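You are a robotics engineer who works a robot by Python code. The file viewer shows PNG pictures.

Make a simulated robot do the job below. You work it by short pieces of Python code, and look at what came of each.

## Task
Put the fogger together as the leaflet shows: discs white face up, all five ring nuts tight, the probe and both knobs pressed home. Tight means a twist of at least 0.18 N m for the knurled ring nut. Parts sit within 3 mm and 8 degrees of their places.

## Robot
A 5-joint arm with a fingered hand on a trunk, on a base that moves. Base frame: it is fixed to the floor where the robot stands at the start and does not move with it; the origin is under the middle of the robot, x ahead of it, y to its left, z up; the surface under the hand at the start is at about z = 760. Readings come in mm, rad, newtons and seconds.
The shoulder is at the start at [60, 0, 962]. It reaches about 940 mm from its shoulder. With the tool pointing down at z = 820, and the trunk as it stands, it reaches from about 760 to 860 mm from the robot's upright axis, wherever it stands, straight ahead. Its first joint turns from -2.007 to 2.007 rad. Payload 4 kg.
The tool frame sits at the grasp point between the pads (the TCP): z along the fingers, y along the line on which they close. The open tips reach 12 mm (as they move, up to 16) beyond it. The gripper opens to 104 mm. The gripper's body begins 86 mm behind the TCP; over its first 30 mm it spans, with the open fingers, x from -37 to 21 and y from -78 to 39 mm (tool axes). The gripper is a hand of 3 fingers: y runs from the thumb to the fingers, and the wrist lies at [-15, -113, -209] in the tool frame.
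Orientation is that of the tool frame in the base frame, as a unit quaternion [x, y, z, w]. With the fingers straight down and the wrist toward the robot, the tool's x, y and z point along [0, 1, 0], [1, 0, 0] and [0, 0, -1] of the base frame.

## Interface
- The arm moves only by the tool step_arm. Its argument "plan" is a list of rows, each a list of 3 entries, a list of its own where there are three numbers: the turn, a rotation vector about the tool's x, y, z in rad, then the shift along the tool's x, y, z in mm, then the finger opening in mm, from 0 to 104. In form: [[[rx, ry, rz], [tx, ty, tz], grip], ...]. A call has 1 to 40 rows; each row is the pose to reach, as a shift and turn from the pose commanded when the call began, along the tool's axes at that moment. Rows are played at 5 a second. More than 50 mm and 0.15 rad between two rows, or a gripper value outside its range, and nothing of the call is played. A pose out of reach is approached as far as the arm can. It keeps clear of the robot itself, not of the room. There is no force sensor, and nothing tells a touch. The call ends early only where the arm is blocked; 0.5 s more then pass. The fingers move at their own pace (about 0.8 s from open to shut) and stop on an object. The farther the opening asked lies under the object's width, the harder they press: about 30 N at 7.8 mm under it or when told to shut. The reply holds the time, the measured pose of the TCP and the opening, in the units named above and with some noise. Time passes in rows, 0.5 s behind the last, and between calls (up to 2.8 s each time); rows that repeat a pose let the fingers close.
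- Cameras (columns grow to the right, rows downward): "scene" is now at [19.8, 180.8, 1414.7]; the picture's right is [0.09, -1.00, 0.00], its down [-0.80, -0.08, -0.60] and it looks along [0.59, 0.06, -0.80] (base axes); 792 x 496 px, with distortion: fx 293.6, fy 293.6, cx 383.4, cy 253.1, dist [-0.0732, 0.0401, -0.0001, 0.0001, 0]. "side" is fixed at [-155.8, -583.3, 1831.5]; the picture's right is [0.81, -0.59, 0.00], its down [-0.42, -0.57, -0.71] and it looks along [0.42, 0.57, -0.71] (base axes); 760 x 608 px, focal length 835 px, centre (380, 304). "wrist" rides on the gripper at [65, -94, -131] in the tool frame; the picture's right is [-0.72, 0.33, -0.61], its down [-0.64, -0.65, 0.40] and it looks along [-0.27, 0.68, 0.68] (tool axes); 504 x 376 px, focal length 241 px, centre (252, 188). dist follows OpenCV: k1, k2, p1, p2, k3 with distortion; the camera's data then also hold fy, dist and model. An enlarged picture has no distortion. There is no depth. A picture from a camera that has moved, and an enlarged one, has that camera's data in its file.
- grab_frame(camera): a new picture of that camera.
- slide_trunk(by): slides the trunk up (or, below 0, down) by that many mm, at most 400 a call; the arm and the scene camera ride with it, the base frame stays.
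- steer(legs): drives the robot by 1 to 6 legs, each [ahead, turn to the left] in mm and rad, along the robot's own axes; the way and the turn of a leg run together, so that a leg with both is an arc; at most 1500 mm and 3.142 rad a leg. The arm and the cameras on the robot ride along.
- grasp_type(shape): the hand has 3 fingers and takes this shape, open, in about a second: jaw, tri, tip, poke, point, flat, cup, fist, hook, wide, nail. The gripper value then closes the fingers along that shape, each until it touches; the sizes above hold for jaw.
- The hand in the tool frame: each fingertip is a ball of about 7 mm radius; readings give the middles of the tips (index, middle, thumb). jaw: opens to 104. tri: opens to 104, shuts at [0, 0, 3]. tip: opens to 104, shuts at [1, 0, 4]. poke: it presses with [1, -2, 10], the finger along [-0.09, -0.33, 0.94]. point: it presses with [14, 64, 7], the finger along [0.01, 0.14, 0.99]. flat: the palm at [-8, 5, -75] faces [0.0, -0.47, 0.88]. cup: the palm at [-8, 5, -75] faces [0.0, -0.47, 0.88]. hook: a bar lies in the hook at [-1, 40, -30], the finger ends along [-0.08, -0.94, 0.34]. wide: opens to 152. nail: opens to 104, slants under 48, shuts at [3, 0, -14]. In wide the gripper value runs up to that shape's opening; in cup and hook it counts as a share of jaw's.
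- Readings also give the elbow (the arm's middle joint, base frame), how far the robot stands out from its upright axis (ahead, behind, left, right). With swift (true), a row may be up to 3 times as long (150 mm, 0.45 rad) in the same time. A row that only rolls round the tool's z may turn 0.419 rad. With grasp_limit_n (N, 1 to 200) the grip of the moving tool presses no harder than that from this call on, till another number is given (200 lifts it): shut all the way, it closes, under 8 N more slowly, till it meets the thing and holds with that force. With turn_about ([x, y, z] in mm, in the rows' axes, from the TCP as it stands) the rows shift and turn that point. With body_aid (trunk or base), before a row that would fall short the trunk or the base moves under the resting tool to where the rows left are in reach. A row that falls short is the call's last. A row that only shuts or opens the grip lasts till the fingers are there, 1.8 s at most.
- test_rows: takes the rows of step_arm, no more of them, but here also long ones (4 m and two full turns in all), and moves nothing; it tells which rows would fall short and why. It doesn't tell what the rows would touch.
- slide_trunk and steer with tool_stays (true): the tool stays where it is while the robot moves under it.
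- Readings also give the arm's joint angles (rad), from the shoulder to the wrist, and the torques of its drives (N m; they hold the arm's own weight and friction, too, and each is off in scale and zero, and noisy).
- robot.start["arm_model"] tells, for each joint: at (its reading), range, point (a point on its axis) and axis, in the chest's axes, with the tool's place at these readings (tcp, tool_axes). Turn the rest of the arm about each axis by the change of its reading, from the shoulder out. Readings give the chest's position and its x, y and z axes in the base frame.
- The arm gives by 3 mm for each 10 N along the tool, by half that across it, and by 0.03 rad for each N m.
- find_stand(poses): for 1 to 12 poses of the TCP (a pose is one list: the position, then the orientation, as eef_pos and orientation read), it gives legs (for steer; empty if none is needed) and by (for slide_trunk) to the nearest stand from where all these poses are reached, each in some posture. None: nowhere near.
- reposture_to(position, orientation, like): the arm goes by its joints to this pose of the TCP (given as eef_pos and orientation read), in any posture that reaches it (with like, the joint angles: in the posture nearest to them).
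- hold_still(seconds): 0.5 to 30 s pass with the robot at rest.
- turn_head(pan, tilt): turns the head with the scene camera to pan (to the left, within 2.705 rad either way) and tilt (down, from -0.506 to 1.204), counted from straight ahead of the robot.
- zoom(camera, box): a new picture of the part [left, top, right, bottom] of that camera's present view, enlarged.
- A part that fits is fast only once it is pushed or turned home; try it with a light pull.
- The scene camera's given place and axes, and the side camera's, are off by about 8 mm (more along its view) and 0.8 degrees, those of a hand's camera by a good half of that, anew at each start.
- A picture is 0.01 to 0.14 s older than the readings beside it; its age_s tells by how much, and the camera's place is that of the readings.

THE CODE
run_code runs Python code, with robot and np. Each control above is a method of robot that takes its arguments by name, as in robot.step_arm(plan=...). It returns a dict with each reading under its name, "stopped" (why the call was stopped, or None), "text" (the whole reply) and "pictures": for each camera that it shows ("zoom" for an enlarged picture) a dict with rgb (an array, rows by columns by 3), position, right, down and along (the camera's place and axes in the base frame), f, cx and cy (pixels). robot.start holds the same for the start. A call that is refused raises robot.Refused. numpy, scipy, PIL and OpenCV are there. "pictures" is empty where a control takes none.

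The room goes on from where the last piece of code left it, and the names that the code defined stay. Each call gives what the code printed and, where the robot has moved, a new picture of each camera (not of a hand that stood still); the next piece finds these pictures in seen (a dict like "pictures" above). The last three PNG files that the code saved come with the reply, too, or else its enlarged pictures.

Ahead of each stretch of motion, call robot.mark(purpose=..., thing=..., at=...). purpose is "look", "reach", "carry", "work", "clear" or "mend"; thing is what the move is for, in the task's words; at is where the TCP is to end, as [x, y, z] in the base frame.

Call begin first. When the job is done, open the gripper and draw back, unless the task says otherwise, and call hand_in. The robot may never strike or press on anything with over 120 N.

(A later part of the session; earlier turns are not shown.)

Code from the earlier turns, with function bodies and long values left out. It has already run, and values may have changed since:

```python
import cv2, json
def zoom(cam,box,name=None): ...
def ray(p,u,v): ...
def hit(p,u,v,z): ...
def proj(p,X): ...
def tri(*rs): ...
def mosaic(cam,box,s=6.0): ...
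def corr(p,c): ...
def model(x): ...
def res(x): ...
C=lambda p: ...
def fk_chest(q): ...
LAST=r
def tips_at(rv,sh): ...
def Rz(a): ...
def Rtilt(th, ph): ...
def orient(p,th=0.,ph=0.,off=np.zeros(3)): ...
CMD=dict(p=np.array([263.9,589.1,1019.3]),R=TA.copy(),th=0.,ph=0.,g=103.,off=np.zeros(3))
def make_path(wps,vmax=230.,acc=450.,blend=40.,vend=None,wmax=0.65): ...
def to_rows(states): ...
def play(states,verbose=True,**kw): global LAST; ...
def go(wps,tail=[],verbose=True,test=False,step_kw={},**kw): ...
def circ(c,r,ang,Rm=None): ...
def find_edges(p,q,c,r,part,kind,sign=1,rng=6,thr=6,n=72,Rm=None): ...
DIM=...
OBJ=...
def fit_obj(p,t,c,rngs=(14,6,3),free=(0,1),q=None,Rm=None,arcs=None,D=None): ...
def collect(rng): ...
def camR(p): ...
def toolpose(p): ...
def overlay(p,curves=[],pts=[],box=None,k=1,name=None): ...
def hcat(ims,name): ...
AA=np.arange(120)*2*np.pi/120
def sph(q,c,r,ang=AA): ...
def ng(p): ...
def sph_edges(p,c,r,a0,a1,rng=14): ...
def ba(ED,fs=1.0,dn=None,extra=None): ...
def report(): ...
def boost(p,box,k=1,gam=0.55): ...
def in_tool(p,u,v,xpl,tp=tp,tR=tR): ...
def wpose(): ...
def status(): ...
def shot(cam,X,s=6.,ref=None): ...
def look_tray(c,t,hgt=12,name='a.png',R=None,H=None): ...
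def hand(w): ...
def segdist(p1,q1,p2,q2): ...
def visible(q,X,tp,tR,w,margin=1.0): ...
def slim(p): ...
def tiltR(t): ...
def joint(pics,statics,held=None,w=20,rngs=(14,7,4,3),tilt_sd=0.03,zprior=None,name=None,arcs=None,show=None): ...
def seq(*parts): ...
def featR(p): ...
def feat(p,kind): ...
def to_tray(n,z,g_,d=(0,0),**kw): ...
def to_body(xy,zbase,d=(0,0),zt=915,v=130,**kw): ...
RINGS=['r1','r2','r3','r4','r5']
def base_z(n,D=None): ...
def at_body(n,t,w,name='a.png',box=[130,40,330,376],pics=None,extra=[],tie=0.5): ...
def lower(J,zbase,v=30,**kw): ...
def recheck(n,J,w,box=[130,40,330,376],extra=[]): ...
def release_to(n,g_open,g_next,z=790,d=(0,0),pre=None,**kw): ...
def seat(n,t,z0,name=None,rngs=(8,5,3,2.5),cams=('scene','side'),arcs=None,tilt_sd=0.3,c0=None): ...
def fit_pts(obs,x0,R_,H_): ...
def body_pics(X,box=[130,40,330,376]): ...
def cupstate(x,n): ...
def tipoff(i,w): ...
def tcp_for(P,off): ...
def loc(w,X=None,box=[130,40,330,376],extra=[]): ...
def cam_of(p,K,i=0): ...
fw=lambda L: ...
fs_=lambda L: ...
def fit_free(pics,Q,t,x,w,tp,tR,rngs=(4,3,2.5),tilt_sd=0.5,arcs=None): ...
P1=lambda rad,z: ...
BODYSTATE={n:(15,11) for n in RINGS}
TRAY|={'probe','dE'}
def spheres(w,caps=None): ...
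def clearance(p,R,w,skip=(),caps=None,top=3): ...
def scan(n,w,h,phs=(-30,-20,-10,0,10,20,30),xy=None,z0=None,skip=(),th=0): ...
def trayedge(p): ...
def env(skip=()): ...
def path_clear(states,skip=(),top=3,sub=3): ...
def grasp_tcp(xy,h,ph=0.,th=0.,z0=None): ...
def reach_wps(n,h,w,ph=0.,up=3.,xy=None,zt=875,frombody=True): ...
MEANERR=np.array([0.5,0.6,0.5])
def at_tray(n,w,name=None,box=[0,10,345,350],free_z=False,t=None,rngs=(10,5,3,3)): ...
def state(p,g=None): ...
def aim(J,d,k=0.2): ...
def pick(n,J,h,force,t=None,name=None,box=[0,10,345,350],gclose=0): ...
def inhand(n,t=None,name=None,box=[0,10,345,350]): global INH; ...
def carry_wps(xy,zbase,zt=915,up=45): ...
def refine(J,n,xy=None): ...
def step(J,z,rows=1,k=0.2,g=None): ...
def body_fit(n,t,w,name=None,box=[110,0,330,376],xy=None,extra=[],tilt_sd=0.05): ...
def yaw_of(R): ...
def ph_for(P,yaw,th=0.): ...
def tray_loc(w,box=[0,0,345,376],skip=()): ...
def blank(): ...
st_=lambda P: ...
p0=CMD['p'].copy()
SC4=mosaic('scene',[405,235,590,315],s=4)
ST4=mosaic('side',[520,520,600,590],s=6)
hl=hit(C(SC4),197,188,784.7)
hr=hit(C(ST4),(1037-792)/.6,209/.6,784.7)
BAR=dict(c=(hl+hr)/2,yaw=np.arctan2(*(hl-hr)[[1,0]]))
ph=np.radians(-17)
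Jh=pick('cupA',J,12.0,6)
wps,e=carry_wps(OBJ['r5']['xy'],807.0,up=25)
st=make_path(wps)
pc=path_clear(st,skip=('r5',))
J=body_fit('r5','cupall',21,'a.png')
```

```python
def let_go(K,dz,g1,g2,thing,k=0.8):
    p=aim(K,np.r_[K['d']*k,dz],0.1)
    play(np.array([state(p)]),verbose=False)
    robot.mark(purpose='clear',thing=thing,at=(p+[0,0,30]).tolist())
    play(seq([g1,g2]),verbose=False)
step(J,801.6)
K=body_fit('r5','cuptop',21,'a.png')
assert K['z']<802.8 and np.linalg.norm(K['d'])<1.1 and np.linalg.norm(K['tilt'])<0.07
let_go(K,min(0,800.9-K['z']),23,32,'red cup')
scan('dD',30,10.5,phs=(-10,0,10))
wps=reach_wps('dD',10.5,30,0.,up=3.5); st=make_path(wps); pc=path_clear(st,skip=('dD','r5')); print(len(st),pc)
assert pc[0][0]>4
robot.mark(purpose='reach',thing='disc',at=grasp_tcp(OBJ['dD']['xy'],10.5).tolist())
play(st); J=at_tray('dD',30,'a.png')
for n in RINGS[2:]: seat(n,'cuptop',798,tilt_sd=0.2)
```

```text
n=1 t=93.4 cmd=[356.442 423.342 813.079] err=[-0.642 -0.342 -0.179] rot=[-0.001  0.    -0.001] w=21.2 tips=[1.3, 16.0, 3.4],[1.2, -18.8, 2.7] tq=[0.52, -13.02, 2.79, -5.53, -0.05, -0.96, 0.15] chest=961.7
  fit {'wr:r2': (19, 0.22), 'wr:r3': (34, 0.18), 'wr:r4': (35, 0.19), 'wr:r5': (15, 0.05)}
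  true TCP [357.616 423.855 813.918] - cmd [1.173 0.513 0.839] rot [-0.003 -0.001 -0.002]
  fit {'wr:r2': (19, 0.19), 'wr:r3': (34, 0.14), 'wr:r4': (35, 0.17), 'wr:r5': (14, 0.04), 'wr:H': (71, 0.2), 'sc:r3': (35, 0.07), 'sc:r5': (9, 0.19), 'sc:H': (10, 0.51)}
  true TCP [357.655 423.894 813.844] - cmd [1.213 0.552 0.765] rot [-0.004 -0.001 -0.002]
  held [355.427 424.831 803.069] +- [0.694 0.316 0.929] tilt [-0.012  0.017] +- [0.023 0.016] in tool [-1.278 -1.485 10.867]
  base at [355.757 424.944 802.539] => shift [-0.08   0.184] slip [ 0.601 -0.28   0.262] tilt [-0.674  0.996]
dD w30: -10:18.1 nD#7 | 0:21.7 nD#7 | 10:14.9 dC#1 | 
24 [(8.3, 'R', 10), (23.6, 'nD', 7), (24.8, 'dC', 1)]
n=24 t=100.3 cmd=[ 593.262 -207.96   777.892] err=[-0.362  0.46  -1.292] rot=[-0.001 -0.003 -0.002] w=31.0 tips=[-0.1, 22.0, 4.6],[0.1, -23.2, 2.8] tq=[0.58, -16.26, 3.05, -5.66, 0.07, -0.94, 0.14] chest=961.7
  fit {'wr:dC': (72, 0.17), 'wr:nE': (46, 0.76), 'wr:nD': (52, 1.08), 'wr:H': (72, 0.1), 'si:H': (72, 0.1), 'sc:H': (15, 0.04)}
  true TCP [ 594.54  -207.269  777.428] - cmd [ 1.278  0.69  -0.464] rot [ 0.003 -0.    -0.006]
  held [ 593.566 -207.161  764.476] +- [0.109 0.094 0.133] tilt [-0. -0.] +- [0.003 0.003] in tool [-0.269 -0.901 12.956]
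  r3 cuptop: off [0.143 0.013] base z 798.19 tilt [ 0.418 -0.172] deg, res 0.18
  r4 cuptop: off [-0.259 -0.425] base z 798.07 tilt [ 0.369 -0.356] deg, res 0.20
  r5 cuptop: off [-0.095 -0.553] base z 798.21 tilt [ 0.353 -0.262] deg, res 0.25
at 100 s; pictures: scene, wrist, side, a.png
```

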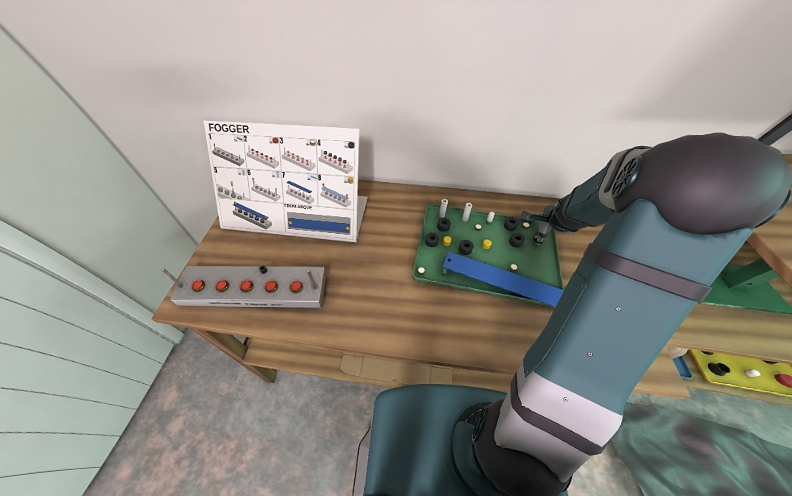

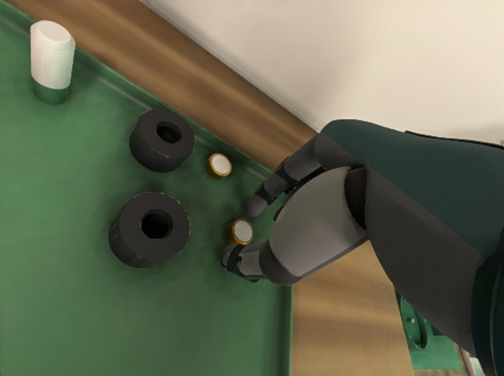

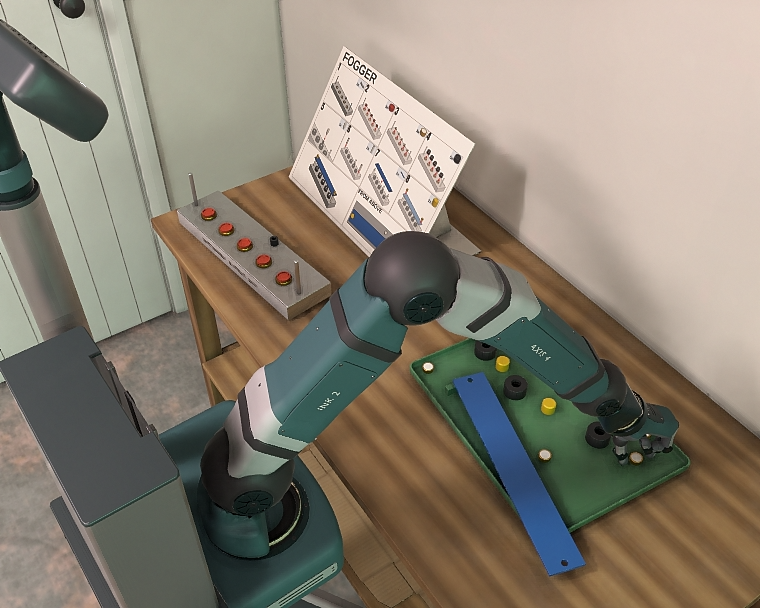

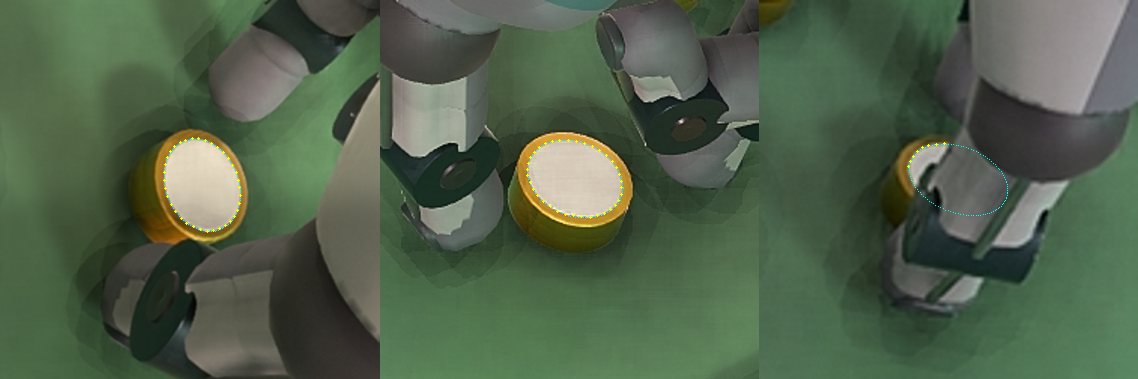

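```python
CUPXY={n:OBJ[n]['xy']+np.array(d)*0.7 for n,d in dict(r1=(-.3,.27),r2=(-.13,.05),r3=(.14,0),r4=(-.26,-.43),r5=(-.1,-.55)).items()}
Jh=pick('dD',J,10.2,6,name='b.png')
assert 10<LAST['width']<22 and abs(Jh['lat'])<1.5 and Jh['h']<11.3
TRAY.discard('dD')
wps,e=carry_wps(CUPXY['r3'],812.0,up=35); WHELD=16; st=make_path(wps); pc=path_clear(st,skip=('r3',)); print(pc); WHELD=0
assert pc[0][0]>4
robot.mark(purpose='carry',thing='disc',at=[float(e[0]),float(e[1]),817])
play(st)
J=body_fit('r3','disc',16,'a.png',xy=CUPXY['r3'])
```

```text
n=2 t=102.0 cmd=[ 592.655 -208.136  774.862] err=[1.245 0.736 1.538] rot=[-0.001 -0.003 -0.002] w=16.9 tips=[0.6, 13.2, 4.5],[-0.4, -15.6, 1.4] tq=[0.49, -14.46, 3.06, -4.42, 0.05, -0.24, 0.1] chest=961.7
  fit {'wr:dC': (72, 0.32), 'wr:nE': (46, 0.87), 'wr:nD': (49, 0.61), 'wr:H': (47, 0.19), 'si:H': (58, 0.13), 'sc:H': (4, 0.74)}
  true TCP [ 595.138 -207.294  775.756] - cmd [2.483 0.842 0.894] rot [-0.002  0.    -0.008]
  held [ 593.723 -207.363  764.759] +- [0.17  0.144 0.181] tilt [ 0.001 -0.007] +- [0.013 0.015] in tool [-0.608 -1.298 10.994]
  grip: lateral -0.80 h 11.00
[(24.1, 'nD', 7), (25.7, 'dC', 1), (26.8, 'r2', 1)]
n=27 t=107.8 cmd=[344.337 549.451 822.494] err=[ 0.263  0.149 -0.994] rot=[0.    0.002 0.004] w=15.7 tips=[0.6, 13.2, 4.5],[-0.4, -15.8, 3.1] tq=[1.09, -16.79, 2.83, -7.3, -0.01, -0.95, 0.19] chest=961.7
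  fit {'wr:r1': (35, 0.09), 'wr:r2': (35, 0.11), 'wr:r3': (29, 0.09), 'wr:r4': (35, 0.29)}
  true TCP [345.347 550.589 822.664] - cmd [1.01  1.138 0.17 ] rot [ 0.001 -0.     0.001]
  fit {'wr:r1': (35, 0.09), 'wr:r2': (35, 0.08), 'wr:r3': (29, 0.09), 'wr:r4': (35, 0.23), 'wr:H': (47, 0.11), 'sc:r1': (35, 0.1), 'sc:r3': (34, 0.07), 'sc:r4': (35, 0.07), 'sc:r5': (34, 0.08), 'sc:H': (9, 0.2)}
  true TCP [345.366 550.599 822.625] - cmd [1.029 1.149 0.131] rot [ 0.    -0.     0.001]
  held [345.199 549.48  811.414] +- [0.692 0.465 0.842] tilt [ 0.012 -0.014] +- [0.029 0.017] in tool [-0.39  -1.057 11.212]
  base at [345.099 549.428 811.549] => shift [-0.354 -0.808] slip [0.28  0.147 0.082] tilt [ 0.66  -0.819]
at 108 s; pictures: scene, wrist, side, b.png, a.png
```

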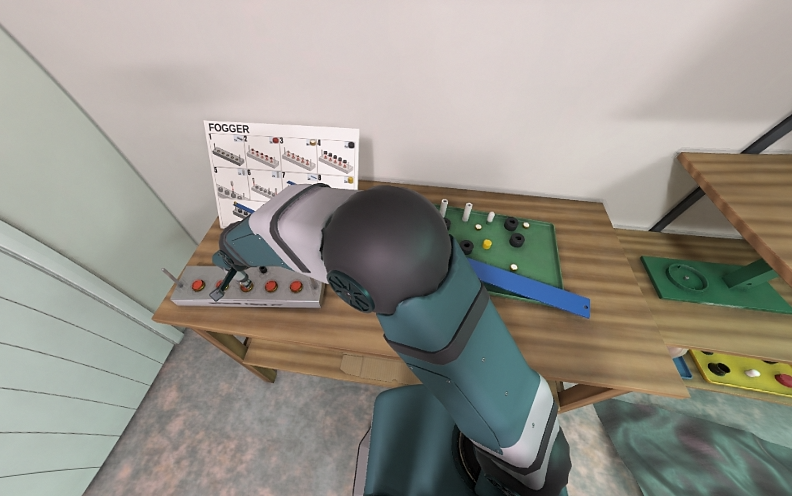

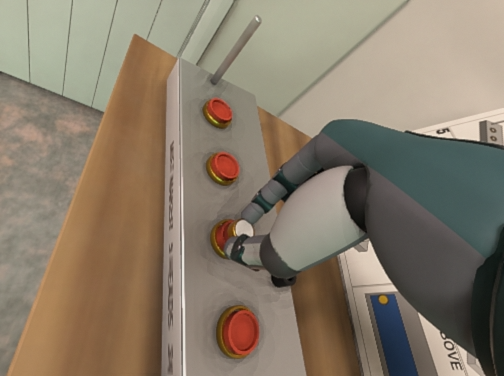

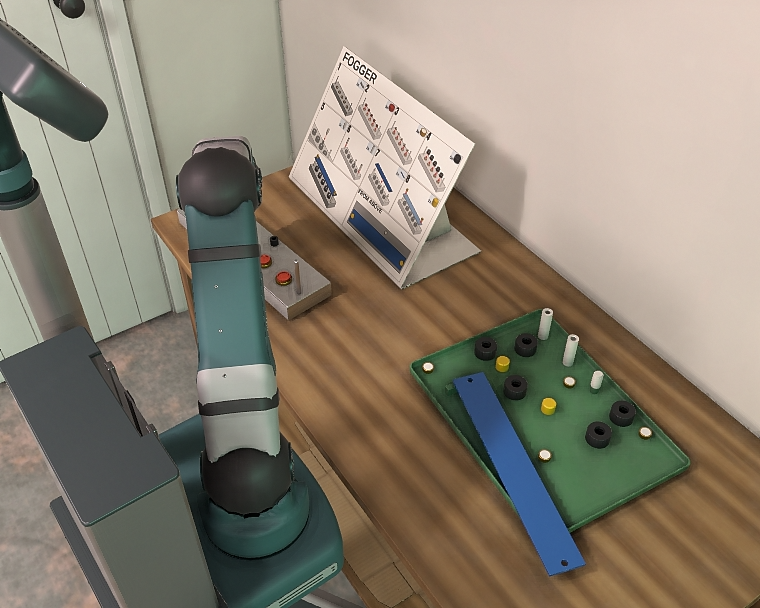

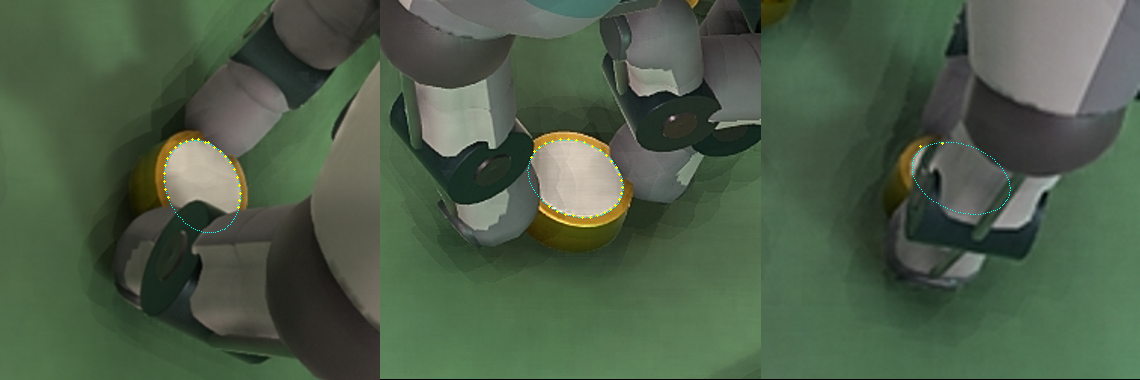

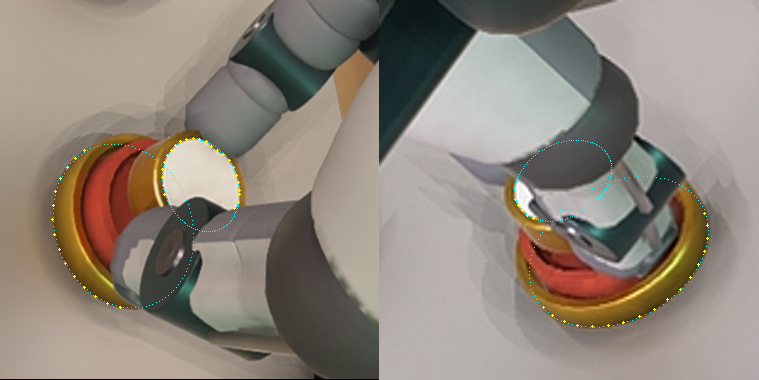

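```python
step(J,807.4)
K=body_fit('r3','disc',16,'b.png',xy=CUPXY['r3'])
if np.linalg.norm(K['d'])<0.65 and K['z']<808.6:
    robot.mark(purpose='clear',thing='disc',at=(CMD['p']+[0,0,30]).tolist())
    play(seq([18,27]))
    tp,tR,pw=wpose(); X=np.r_[OBJ['r3']['xy'],810]
    hcat([overlay(shot('wrist',X,6,pw),box=(100,40,420,340)),overlay(shot('scene',X),box=(330,180,470,320),k=2.1)],'a.png')
```

```text
n=1 t=108.3 cmd=[344.088 548.753 818.272] err=[-0.288  0.247  0.928] rot=[0.    0.002 0.004] w=15.7 tips=[0.6, 13.2, 4.5],[-0.4, -15.8, 3.1] tq=[0.59, -16.27, 2.93, -7.08, -0.03, -0.99, 0.17] chest=961.7
  fit {'wr:r1': (35, 0.11), 'wr:r2': (35, 0.09), 'wr:r3': (25, 0.1), 'wr:r4': (35, 0.25)}
  true TCP [345.088 549.797 819.191] - cmd [1.    1.045 0.919] rot [-0.     0.001  0.   ]
  fit {'wr:r1': (35, 0.12), 'wr:r2': (35, 0.11), 'wr:r3': (25, 0.09), 'wr:r4': (35, 0.25), 'wr:H': (47, 0.13), 'sc:r1': (35, 0.11), 'sc:r3': (30, 0.05), 'sc:r4': (35, 0.07), 'sc:r5': (34, 0.08), 'sc:H': (9, 0.22)}
  true TCP [345.076 549.799 819.21 ] - cmd [0.988 1.047 0.938] rot [-0.     0.001  0.   ]
  held [344.743 548.598 808.193] +- [0.715 0.476 0.87 ] tilt [ 0.012 -0.012] +- [0.029 0.017] in tool [-0.295 -1.215 11.016]
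  base at [344.765 548.61  808.163] => shift [-0.021  0.01 ] slip [0.299 0.104 0.052] tilt [ 0.714 -0.7  ]
n=2 t=109.6 cmd=[344.088 548.753 818.272] err=[-0.288  0.047  0.528] rot=[0.    0.002 0.004] w=27.6 tips=[0.3, 19.5, 3.7],[0.4, -20.4, 3.1] tq=[0.27, -16.85, 3.25, -6.72, 0.05, -0.89, 0.19] chest=961.7
at 110 s; pictures: scene, wrist, side, b.png, a.png
```

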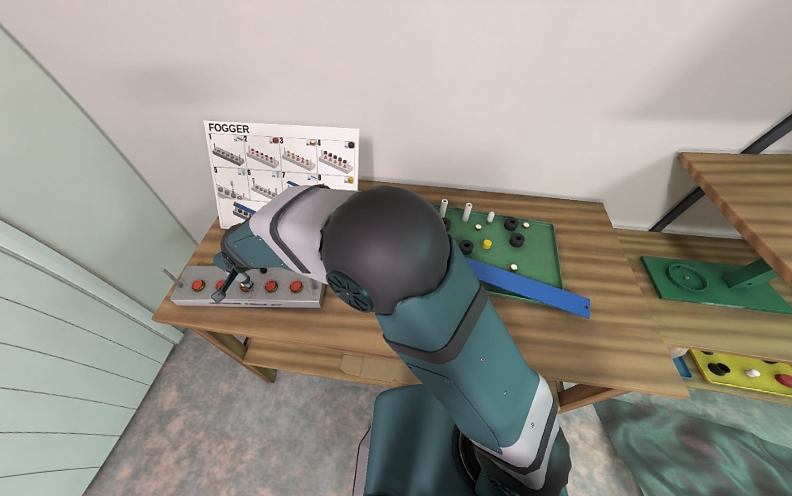

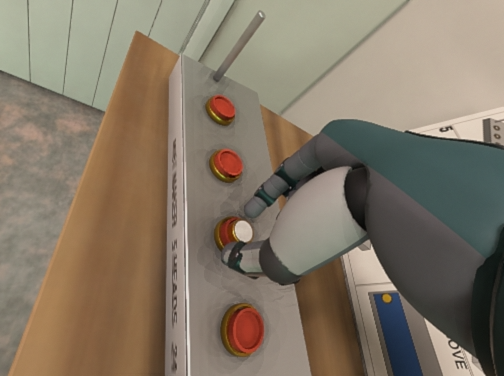

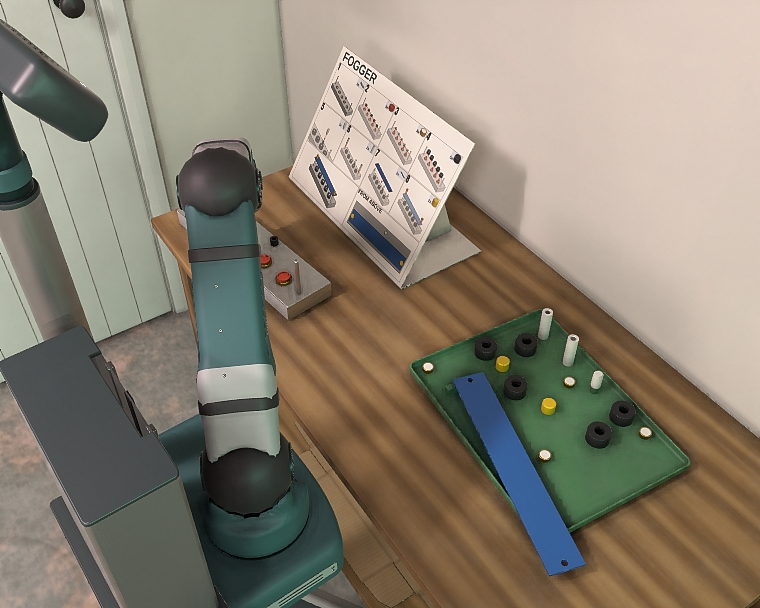

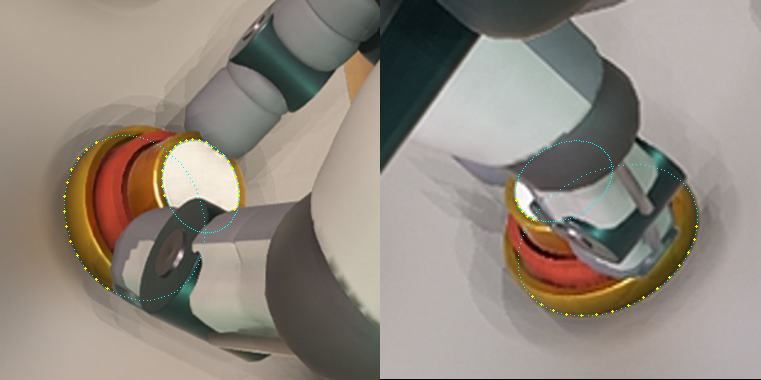

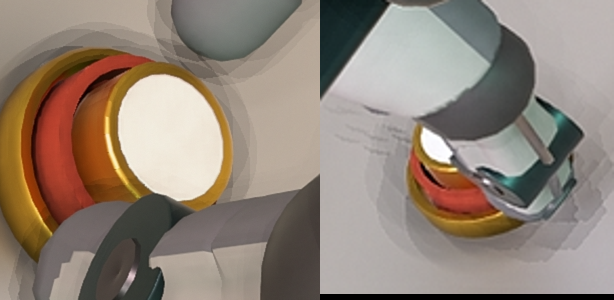

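```python
pics=[mosaic('wrist',[110,0,330,376],s=3.5),shot('wrist',X,6,pw),shot('scene',X)]
Kd=joint(pics,dict(wrist=RINGS,scene=RINGS),held=('disc',np.r_[CUPXY['r3'],806.5]),w=27,rngs=(14,8,4,3),tilt_sd=0.2,name='a.png')
print(Kd['c'][:2]-CUPXY['r3'],np.degrees(Kd['tilt']))
# depth of the recess, from the neighbouring cup
q=Kd['Q'][0]; p=pics[0]
for n in ['r2','r4']:
    c=np.r_[CUPXY[n],798.1]; best=[]
    for d in np.arange(1.5,5.1,0.25):
        e=find_edges(p,q,c+[0,0,10-d],10.4,'far','R',0,1.5,0.5); best.append(len(e['ang']))
    print(n,best)
overlay(shot('wrist',np.r_[OBJ['r4']['xy'],805],6,pw)).save('b.png')
```

```text
fit {'wr:r1': (35, 0.12), 'wr:r2': (35, 0.15), 'wr:r3': (44, 0.21), 'wr:r4': (35, 0.34), 'wr:H': (130, 0.14), 'sc:r1': (35, 0.12), 'sc:r3': (16, 0.06), 'sc:r4': (35, 0.05), 'sc:r5': (34, 0.11), 'sc:H': (12, 0.04)}
  true TCP [344.723 549.462 818.397] - cmd [0.635 0.71  0.126] rot [0.001 0.002 0.   ]
  held [344.57  548.369 806.09 ] +- [0.421 0.243 0.503] tilt [ 0.001 -0.006] +- [0.01 0.01] in tool [-0.413 -1.025 12.308]
[-0.175 -0.251] [ 0.069 -0.348]
r2 [5, 4, 4, 4, 6, 13, 26, 30, 31, 27, 15, 11, 9, 10, 9]
r4 [6, 8, 7, 3, 3, 9, 22, 27, 25, 18, 14, 11, 10, 9, 10]
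at 110 s; pictures: a.png, b.png
```

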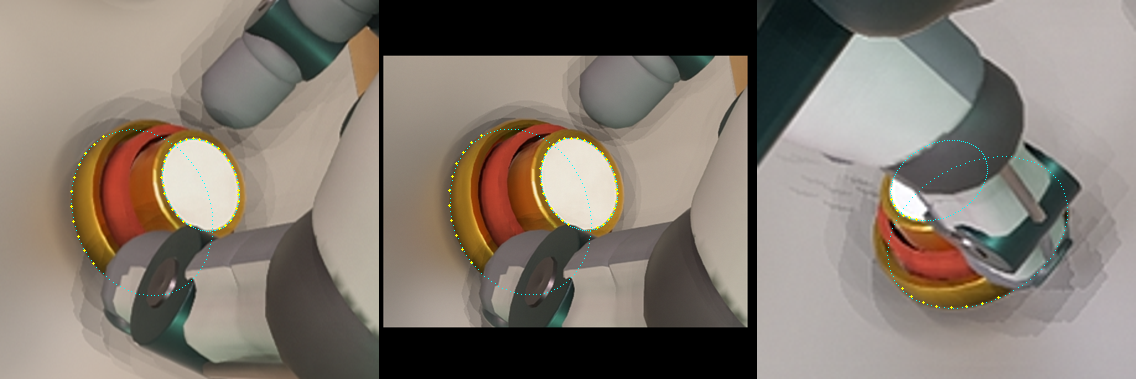

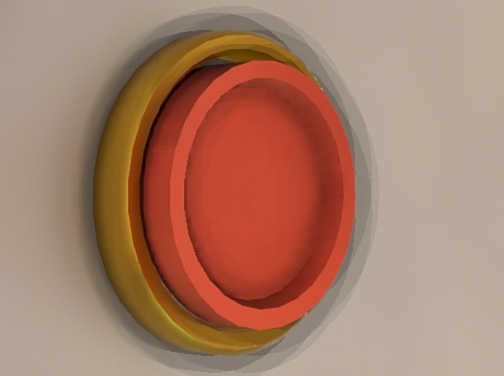

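```python
BODYSTATE['r3']=(15,17)
def drag_wps(n,tip,vec,w=12,th=0.,ph=0.,ph2=0.,press=2.6,zt=860,w2=30,hover=11.,h=10.2):
    xy=OBJ[n]['xy']; rb=6.8 if tip==0 else 8.0; top=DIM['floor']+8.4; off=tipoff(tip,w); vec=np.array(vec,float)
    T=lambda xy,z: np.r_[xy,z]-orient(np.r_[xy,z],th,ph,off)@off-MEANERR
    a=T(xy,top+rb-press); b=T(xy+vec,top+rb-press); p0=CMD['p']; e=grasp_tcp(xy+vec,h+hover,ph2)-MEANERR
    A=[dict(p=[p0[0],p0[1],915],b=40),dict(p=[420,330,920],b=90,g=w),dict(p=[a[0],a[1],zt],b=35,th=th,ph=ph),dict(p=a+[0,0,15],v=150,b=5),dict(p=a,v=40,b=0.5)]
    B=[dict(p=b,v=35,b=0.5),dict(p=b+[0,0,9],v=50,b=4),dict(p=e,g=w2,th=0.,ph=ph2,v=60)]
    return A+B
def do_drag(n,tip,vec,frm,ph2=0.,minc=3.5,**kw):
    wps=drag_wps(n,tip,vec,ph2=ph2,**kw); st=make_path(wps); pc=path_clear(st,skip=(n,frm)); print(len(st),pc)
    scan(n,30,10.2,phs=(np.degrees(ph2),),xy=OBJ[n]['xy']+vec)
    assert pc[0][0]>minc and len(st)<=40
    robot.mark(purpose='reach',thing='disc',at=grasp_tcp(OBJ[n]['xy']+vec,10.2,ph2).tolist())
    play(st); OBJ[n]['xy']=OBJ[n]['xy']+vec
    for cam in ('side','scene'):
        c,ed,rms=fit_obj(shot(cam,np.r_[OBJ[n]['xy'],770]),'disc',np.r_[OBJ[n]['xy'],DIM['floor']],rngs=(25,12,5,3)); npt=len(ed[0]['ang']); print(cam,c,rms,npt)
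        if c is not None and rms<0.5 and npt>30: OBJ[n]['xy']=c[:2]; break
    return at_tray(n,30,'a.png')
J=do_drag('dC',0,[-16,-15],'r3')
seat('r3','disc',805.3,tilt_sd=0.2);
```

```text
31 [(5.7, 'rimB', 0), (12.2, 'nD', 7), (16.9, 'nE', 6)]
dC w30: 0.0:1.5 rimB#0 | 
n=31 t=116.3 cmd=[ 625.822 -198.684  785.092] err=[ 1.278 -0.316  1.808] rot=[ 0.003 -0.001  0.   ] w=28.5 tips=[-0.5, 22.0, 3.6],[0.1, -22.4, 2.5] tq=[0.74, -17.3, 3.11, -5.79, 0.03, -1.01, 0.23] chest=961.7
side None 99 7
scene [ 630.664 -207.133  764.392] 0.47402192025585793 39
  fit {'wr:nE': (51, 0.3), 'wr:nD': (51, 0.33), 'wr:H': (4, 0.27)}
  true TCP [ 627.867 -198.309  786.769] - cmd [2.045 0.375 1.677] rot [-0.001 -0.001 -0.003]
  held [ 630.704 -204.956  764.391] +- [0.571 2.378 0.2  ] tilt [-0. -0.] +- [0.003 0.003] in tool [-5.202  4.969 22.389]
  r3 disc: off [-0.331 -0.01 ] base z 805.89 tilt [-0.064  0.382] deg, res 0.19
at 116 s; pictures: scene, wrist, side, a.png
```

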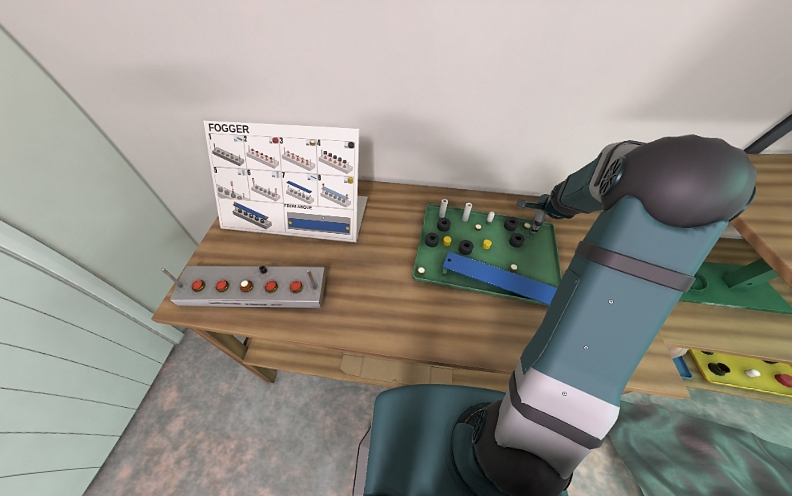

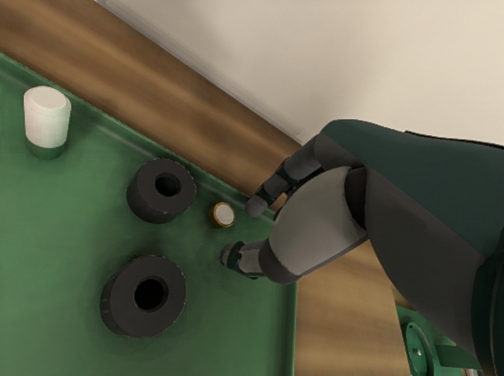

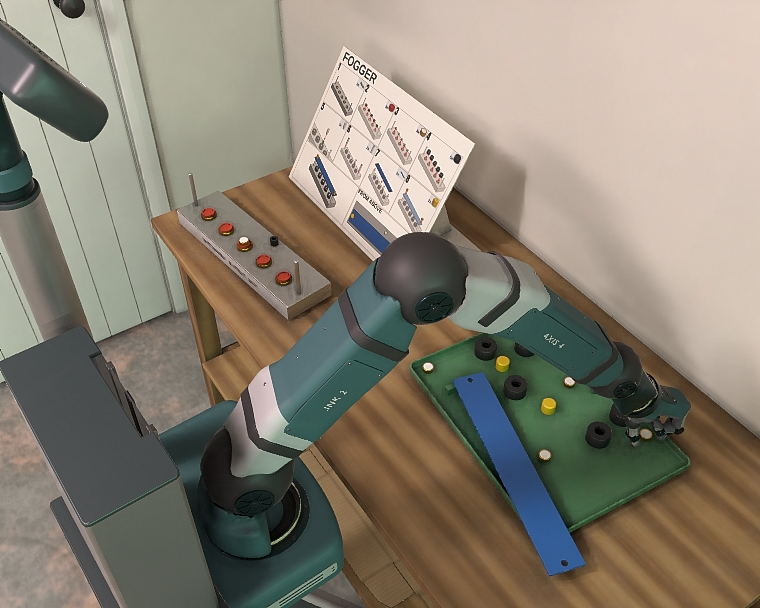

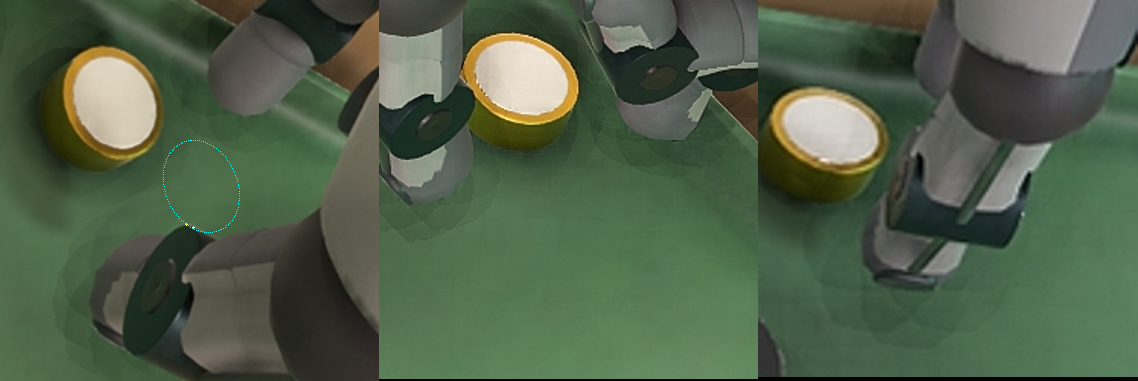

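```python
def find_disc(n,guess):
    p=shot('side',np.r_[guess,770]); q=C(slim(p)); a=p['rgb'].astype(int)
    m=((a.min(2)>150)&(a.max(2)-a.min(2)<45)).astype(np.uint8); k,lab,st,cen=cv2.connectedComponentsWithStats(m); best=None
    for i in range(1,k):
        if 900<st[i,4]<4000:
            P=hit(q,cen[i][0]+.5,cen[i][1]+.5,DIM['floor']+8.45); c,ed,rms=fit_obj(p,'disc',np.r_[P[:2],DIM['floor']],rngs=(8,4,3))
            if c is not None and rms<0.3 and len(ed[0]['ang'])>35 and (best is None or np.linalg.norm(c[:2]-guess)<np.linalg.norm(best-guess)): best=c[:2]
    print('  disc',n,'at',best)
    if best is not None and np.linalg.norm(best-guess)<30: OBJ[n]['xy']=best
    return best
find_disc('dC',np.array([640,-185.]))
J=at_tray('dC',30)
blank()
```

```text
disc dC at [ 639.697 -185.712]
  fit {'wr:nE': (54, 0.37), 'wr:nD': (51, 0.41), 'wr:H': (72, 0.23), 'si:H': (72, 0.19), 'sc:H': (72, 0.24)}
  true TCP [ 628.09  -198.319  786.167] - cmd [2.268 0.365 1.075] rot [ 0.001  0.002 -0.004]
  held [ 639.421 -186.025  764.798] +- [0.132 0.097 0.143] tilt [-0. -0.] +- [0.003 0.003] in tool [15.453  6.318 21.388]
at 116 s; pictures: a.png
```

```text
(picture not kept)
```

```python
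def tipT(xy,z,tip,w,th=0.,ph=0.):
    off=tipoff(tip,w); return np.r_[xy,z]-orient(np.r_[xy,z],th,ph,off)@off
OBJ['dC']['xy']=J['c'][:2].copy(); xy=OBJ['dC']['xy'].copy(); err=0.5*(J['tp']-CMD['p'])+0.5*MEANERR
robot.mark(purpose='work',thing='disc',at=tipT(xy+[-19,-15],776,0,20).tolist())
a=tipT(xy,772.6+6.8-3.6,0,20)-err
st=make_path([dict(p=a+[0,0,9],g=20,b=3),dict(p=a,v=30)],vmax=80); print(path_clear(st,skip=('dC',)))
play(st); K=tray_loc(20,skip=('dC',)); print('index',K['tp']+K['tR']@tipoff(0,20)-np.r_[xy,772.6+6.8])
tp,tR,pw=wpose(); hcat([overlay(shot('wrist',np.r_[xy,775],6,pw),box=(100,40,420,340)),overlay(shot('side',np.r_[xy,775]),box=(280,200,480,400),k=1.5)],'a.png')
```

```text
[(7.0, 'rimB', 0), (7.7, 'nD', 7), (21.8, 'nE', 1)]
n=4 t=117.6 cmd=[ 621.666 -181.217  779.112] err=[ 0.634 -0.583  5.288] rot=[-0.01   0.003  0.001] w=21.7 tips=[0.2, 14.7, 3.3],[1.4, -17.3, 3.0] tq=[-0.01, -11.09, 2.3, -2.01, -0.01, 0.25, 0.12] chest=961.9
  fit {'wr:dA': (17, 0.2), 'wr:nE': (57, 0.44), 'wr:nD': (54, 0.31)}
  true TCP [ 623.114 -181.613  784.87 ] - cmd [ 1.448 -0.396  5.758] rot [-0.01   0.002  0.003]
index [ 0.081 -0.951  1.538]
at 118 s; pictures: scene, wrist, side, a.png
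```

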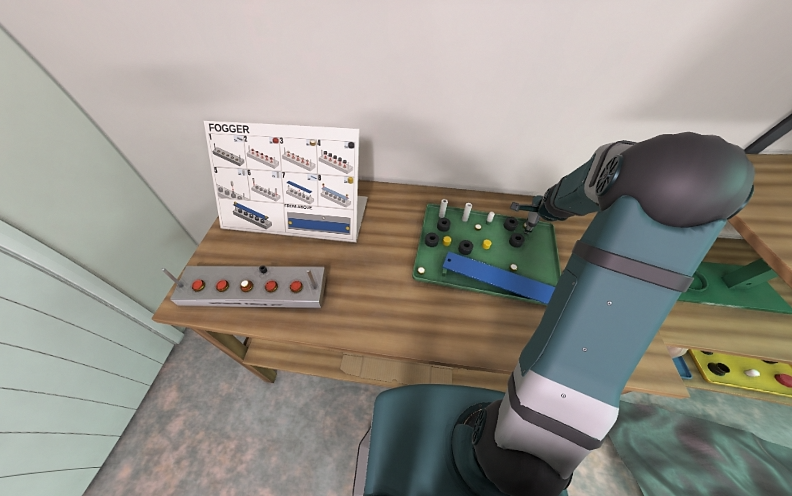

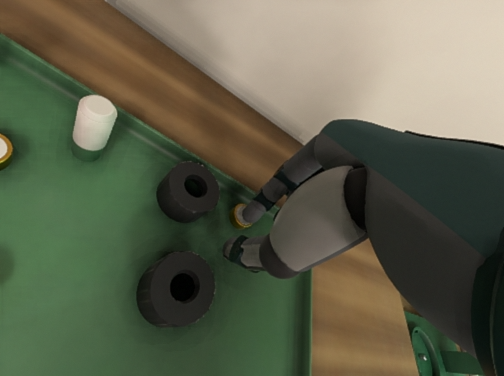

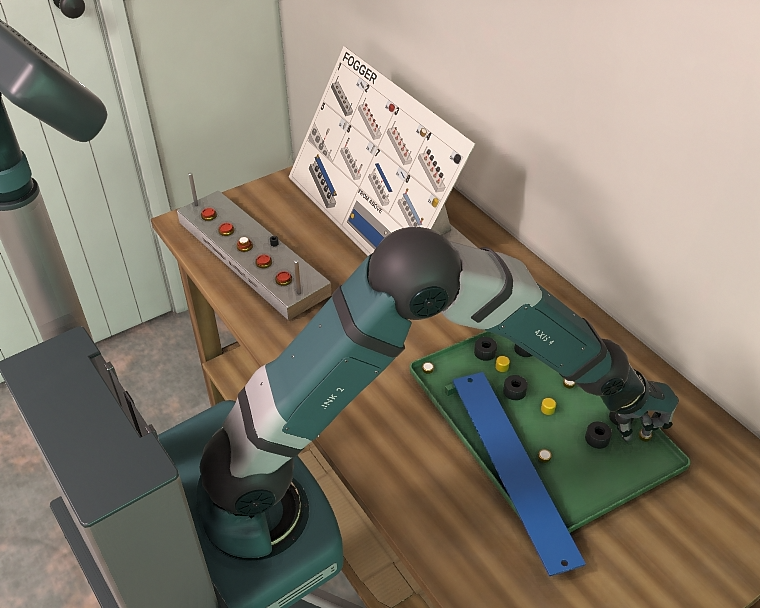

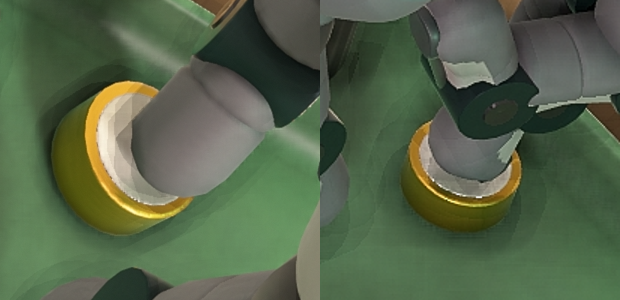

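```python
p0=CMD['p'].copy(); u=np.array([-19,-15.]); u/=np.linalg.norm(u)
go([dict(p=p0+np.r_[u*1,2.0],b=1),dict(p=p0+np.r_[u*8,2.0])],vmax=25,step_kw=dict(grasp_limit_n=30))
K=tray_loc(20,skip=('dC',)); print('index',K['tp']+K['tR']@np.array(LAST['fingertips'][0])-np.r_[xy,772.6+6.8])
tp,tR,pw=wpose(); ps=shot('side',np.r_[xy,775]); q=C(slim(ps))
hcat([overlay(shot('wrist',np.r_[xy,775],6,pw),box=(100,40,420,340)),overlay(ps,[(proj(q,circ(np.r_[xy,764.4],9.5,AA)),'cyan')],box=(280,200,480,400),k=1.5)],'a.png')
```

```text
n=3 t=118.7 cmd=[ 615.387 -186.174  781.112] err=[-0.587  0.774  4.488] rot=[-0.01   0.    -0.003] w=20.0 tips=[-0.1, 17.6, 4.3],[-0.2, -17.8, 2.4] tq=[1.67, -11.8, 3.09, -2.76, 0.02, 0.25, 0.06] chest=961.8
  fit {'wr:dA': (18, 0.19), 'wr:nE': (56, 0.35), 'wr:nD': (56, 0.32)}
  true TCP [ 616.574 -184.443  785.841] - cmd [1.187 1.732 4.728] rot [-0.01   0.002 -0.005]
index [-6.27  -4.459  2.322]
at 119 s; pictures: scene, wrist, side, a.png
```

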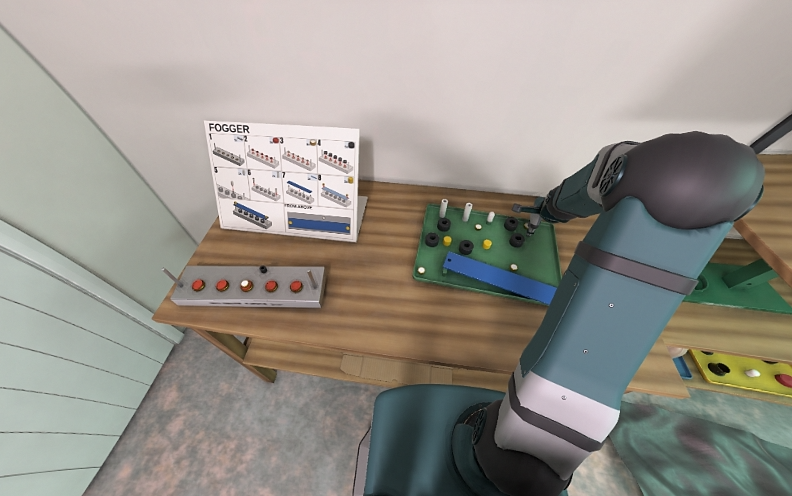

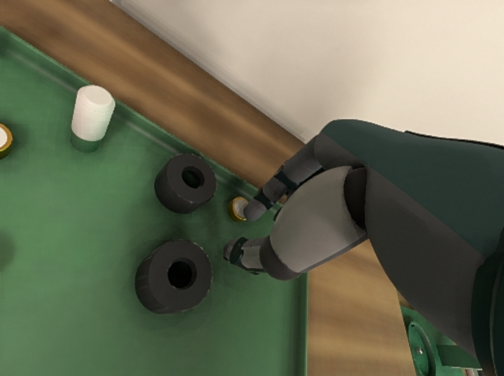

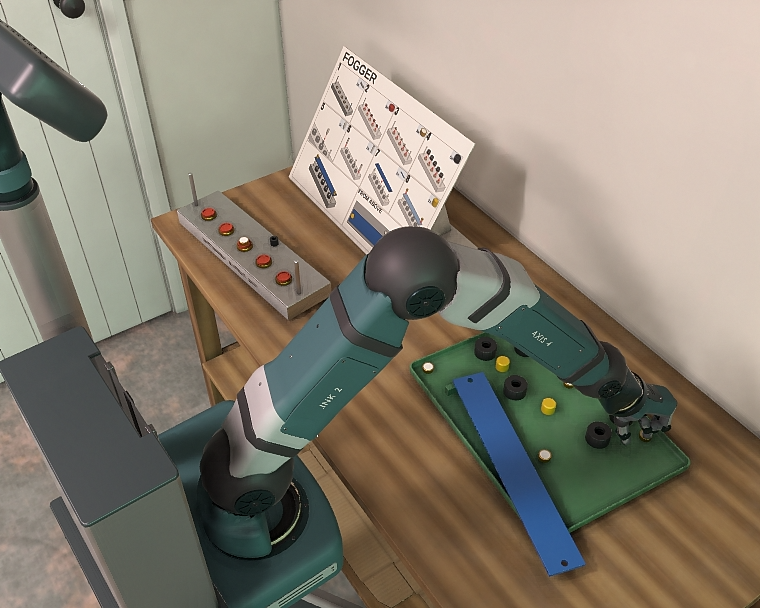

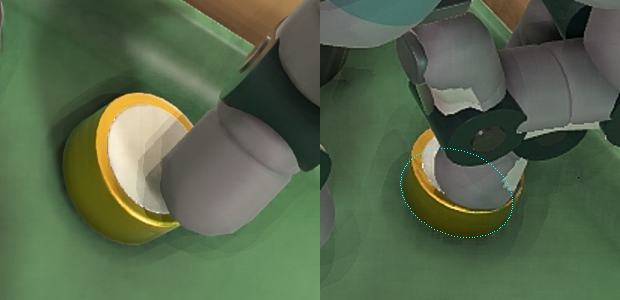

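```python
c,ed,rms=fit_obj(shot('wrist',np.r_[xy,775],6,pw),'disc',np.r_[xy,DIM['floor']+0.3],q=cam_of(shot('wrist',np.r_[xy,775],6,pw),K),rngs=(15,6,3)); print(c,rms)
OBJ['dC']['xy']=c[:2]
for n in ['dC','dE','dB','dA']: scan(n,26,11,phs=(-45,-40,-35,-30,-20,-10,0,5,10,20,30,40))
for n in ['r1','r2','r4','r5']: scan(n,27,21,phs=(-40,-35,-30,-20,0,10,20,30,40))
blank()
```

```text
[ 638.914 -187.18   764.692] 0.4332905338070372
dC w26: -45:3.2 rimB#0 | -40:2.4 rimB#0 | -35:1.5 rimB#0 | -30:0.5 rimB#0 | -20:-2.5 rimB#0 | -10:-5.3 rimB#0 | 0:-6.3 rimB#0 | 5:-6.6 rimB#0 | 10:-6.5 rimB#0 | 20:-6.3 rimB#0 | 30:-4.4 rimB#0 | 40:-2.3 rimB#0 | 
dE w26: -45:-7.5 rimF#6 | -40:-7.2 rimF#6 | -35:-6.9 rimF#6 | -30:-7.1 rimF#6 | -20:-7.3 rimF#6 | -10:-6.9 rimF#6 | 0:-5.5 rimF#6 | 5:-4.8 rimF#6 | 10:-4.0 rimL#0 | 20:-6.6 rimL#0 | 30:-8.5 rimL#0 | 40:-7.9 rimL#0 | 
dB w26: -45:-9.5 bar#7 | -40:-8.0 bar#7 | -35:-6.6 bar#7 | -30:-5.6 bar#6 | -20:-5.1 bar#6 | -10:-5.0 bar#6 | 0:-5.2 bar#6 | 5:-5.1 bar#6 | 10:-4.9 bar#6 | 20:-4.9 bar#6 | 30:-5.3 bar#7 | 40:-8.0 bar#7 | 
dA w26: -45:-1.3 probe#1 | -40:-3.5 probe#2 | -35:-8.2 probe#3 | -30:-11.7 probe#4 | -20:-12.5 probe#3 | -10:-12.7 probe#14 | 0:0.6 probe#14 | 5:7.2 tB#4 | 10:-1.3 tB#4 | 20:-12.5 tB#3 | 30:-9.3 tB#3 | 40:-1.0 tB#15 | 
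r1 w27: -40:23.5 r2#12 | -35:26.3 r2#7 | -30:26.4 r2#7 | -20:26.2 L#1 | 0:3.1 L#3 | 10:-7.7 L#4 | 20:-0.7 L#3 | 30:5.3 L#14 | 40:13.9 L#14 | 
r2 w27: -40:18.0 r3#12 | -35:22.0 r3#12 | -30:24.1 r3#7 | -20:23.3 r3#7 | 0:20.6 r3#6 | 10:17.5 r3#6 | 20:15.6 r3#6 | 30:14.2 r3#6 | 40:10.9 r3#7 | 
r4 w27: -40:2.8 R#17 | -35:10.2 R#18 | -30:16.3 R#18 | -20:20.0 sock#0 | 0:20.7 r3#1 | 10:15.9 r3#1 | 20:14.7 r3#1 | 30:16.1 r3#2 | 40:16.7 r5#6 | 
r5 w27: -40:-4.1 R#11 | -35:-1.1 R#11 | -30:2.5 R#11 | -20:9.0 R#10 | 0:11.8 R#10 | 10:10.4 R#7 | 20:7.4 R#7 | 30:5.4 R#7 | 40:3.9 R#7 |
at 119 s; pictures: a.png
```

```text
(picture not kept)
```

```python
ph=np.radians(-40); xy=OBJ['dC']['xy'].copy()
R=orient(np.r_[xy,775],0,ph); yd=R[:2,1]
e=grasp_tcp(xy-yd*0.8,10.6+10.5,ph)-MEANERR; p0=CMD['p'].copy()
robot.mark(purpose='reach',thing='disc',at=grasp_tcp(xy,10.6,ph).tolist())
st=make_path([dict(p=p0+[0,0,14],b=6),dict(p=e+[0,0,8],ph=ph,g=27,b=5),dict(p=e,v=50)],vmax=120); pc=path_clear(st,skip=('dC',)); print(len(st),pc)
tr=robot.test_rows(plan=to_rows(st)[0])['text']; print(tr[:100])
assert tr.startswith('every') and pc[0][0]>3
play(st,grasp_limit_n=6); find_disc('dC',xy)
J=at_tray('dC',27,'a.png',box=[0,0,400,376])
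```

```text
11 [(4.5, 'rimB', 0), (5.9, 'nE', 6), (11.7, 'nD', 6)]
every row is in reach
fingertips at the last pose, as now bent (base frame): [[647.0, -203.0, 781.0]
n=11 t=121.5 cmd=[ 635.998 -188.496  784.021] err=[-0.098 -1.104 -0.121] rot=[-0.001 -0.002  0.001] w=28.3 tips=[-0.7, 20.6, 3.4],[0.0, -21.2, 3.5] tq=[0.61, -16.03, 2.64, -5.33, 0.1, -1.06, 0.15] chest=961.7
  disc dC at None
  fit {'wr:nE': (58, 0.35), 'wr:nD': (20, 0.67), 'wr:H': (49, 0.17)}
  true TCP [ 636.963 -188.3    784.691] - cmd [0.965 0.195 0.67 ] rot [-0.002 -0.001 -0.001]
  held [ 638.804 -187.366  764.411] +- [0.206 0.21  0.199] tilt [ 0. -0.] +- [0.003 0.003] in tool [-11.445   0.     16.869]
at 121 s; pictures: scene, wrist, side, a.png
```

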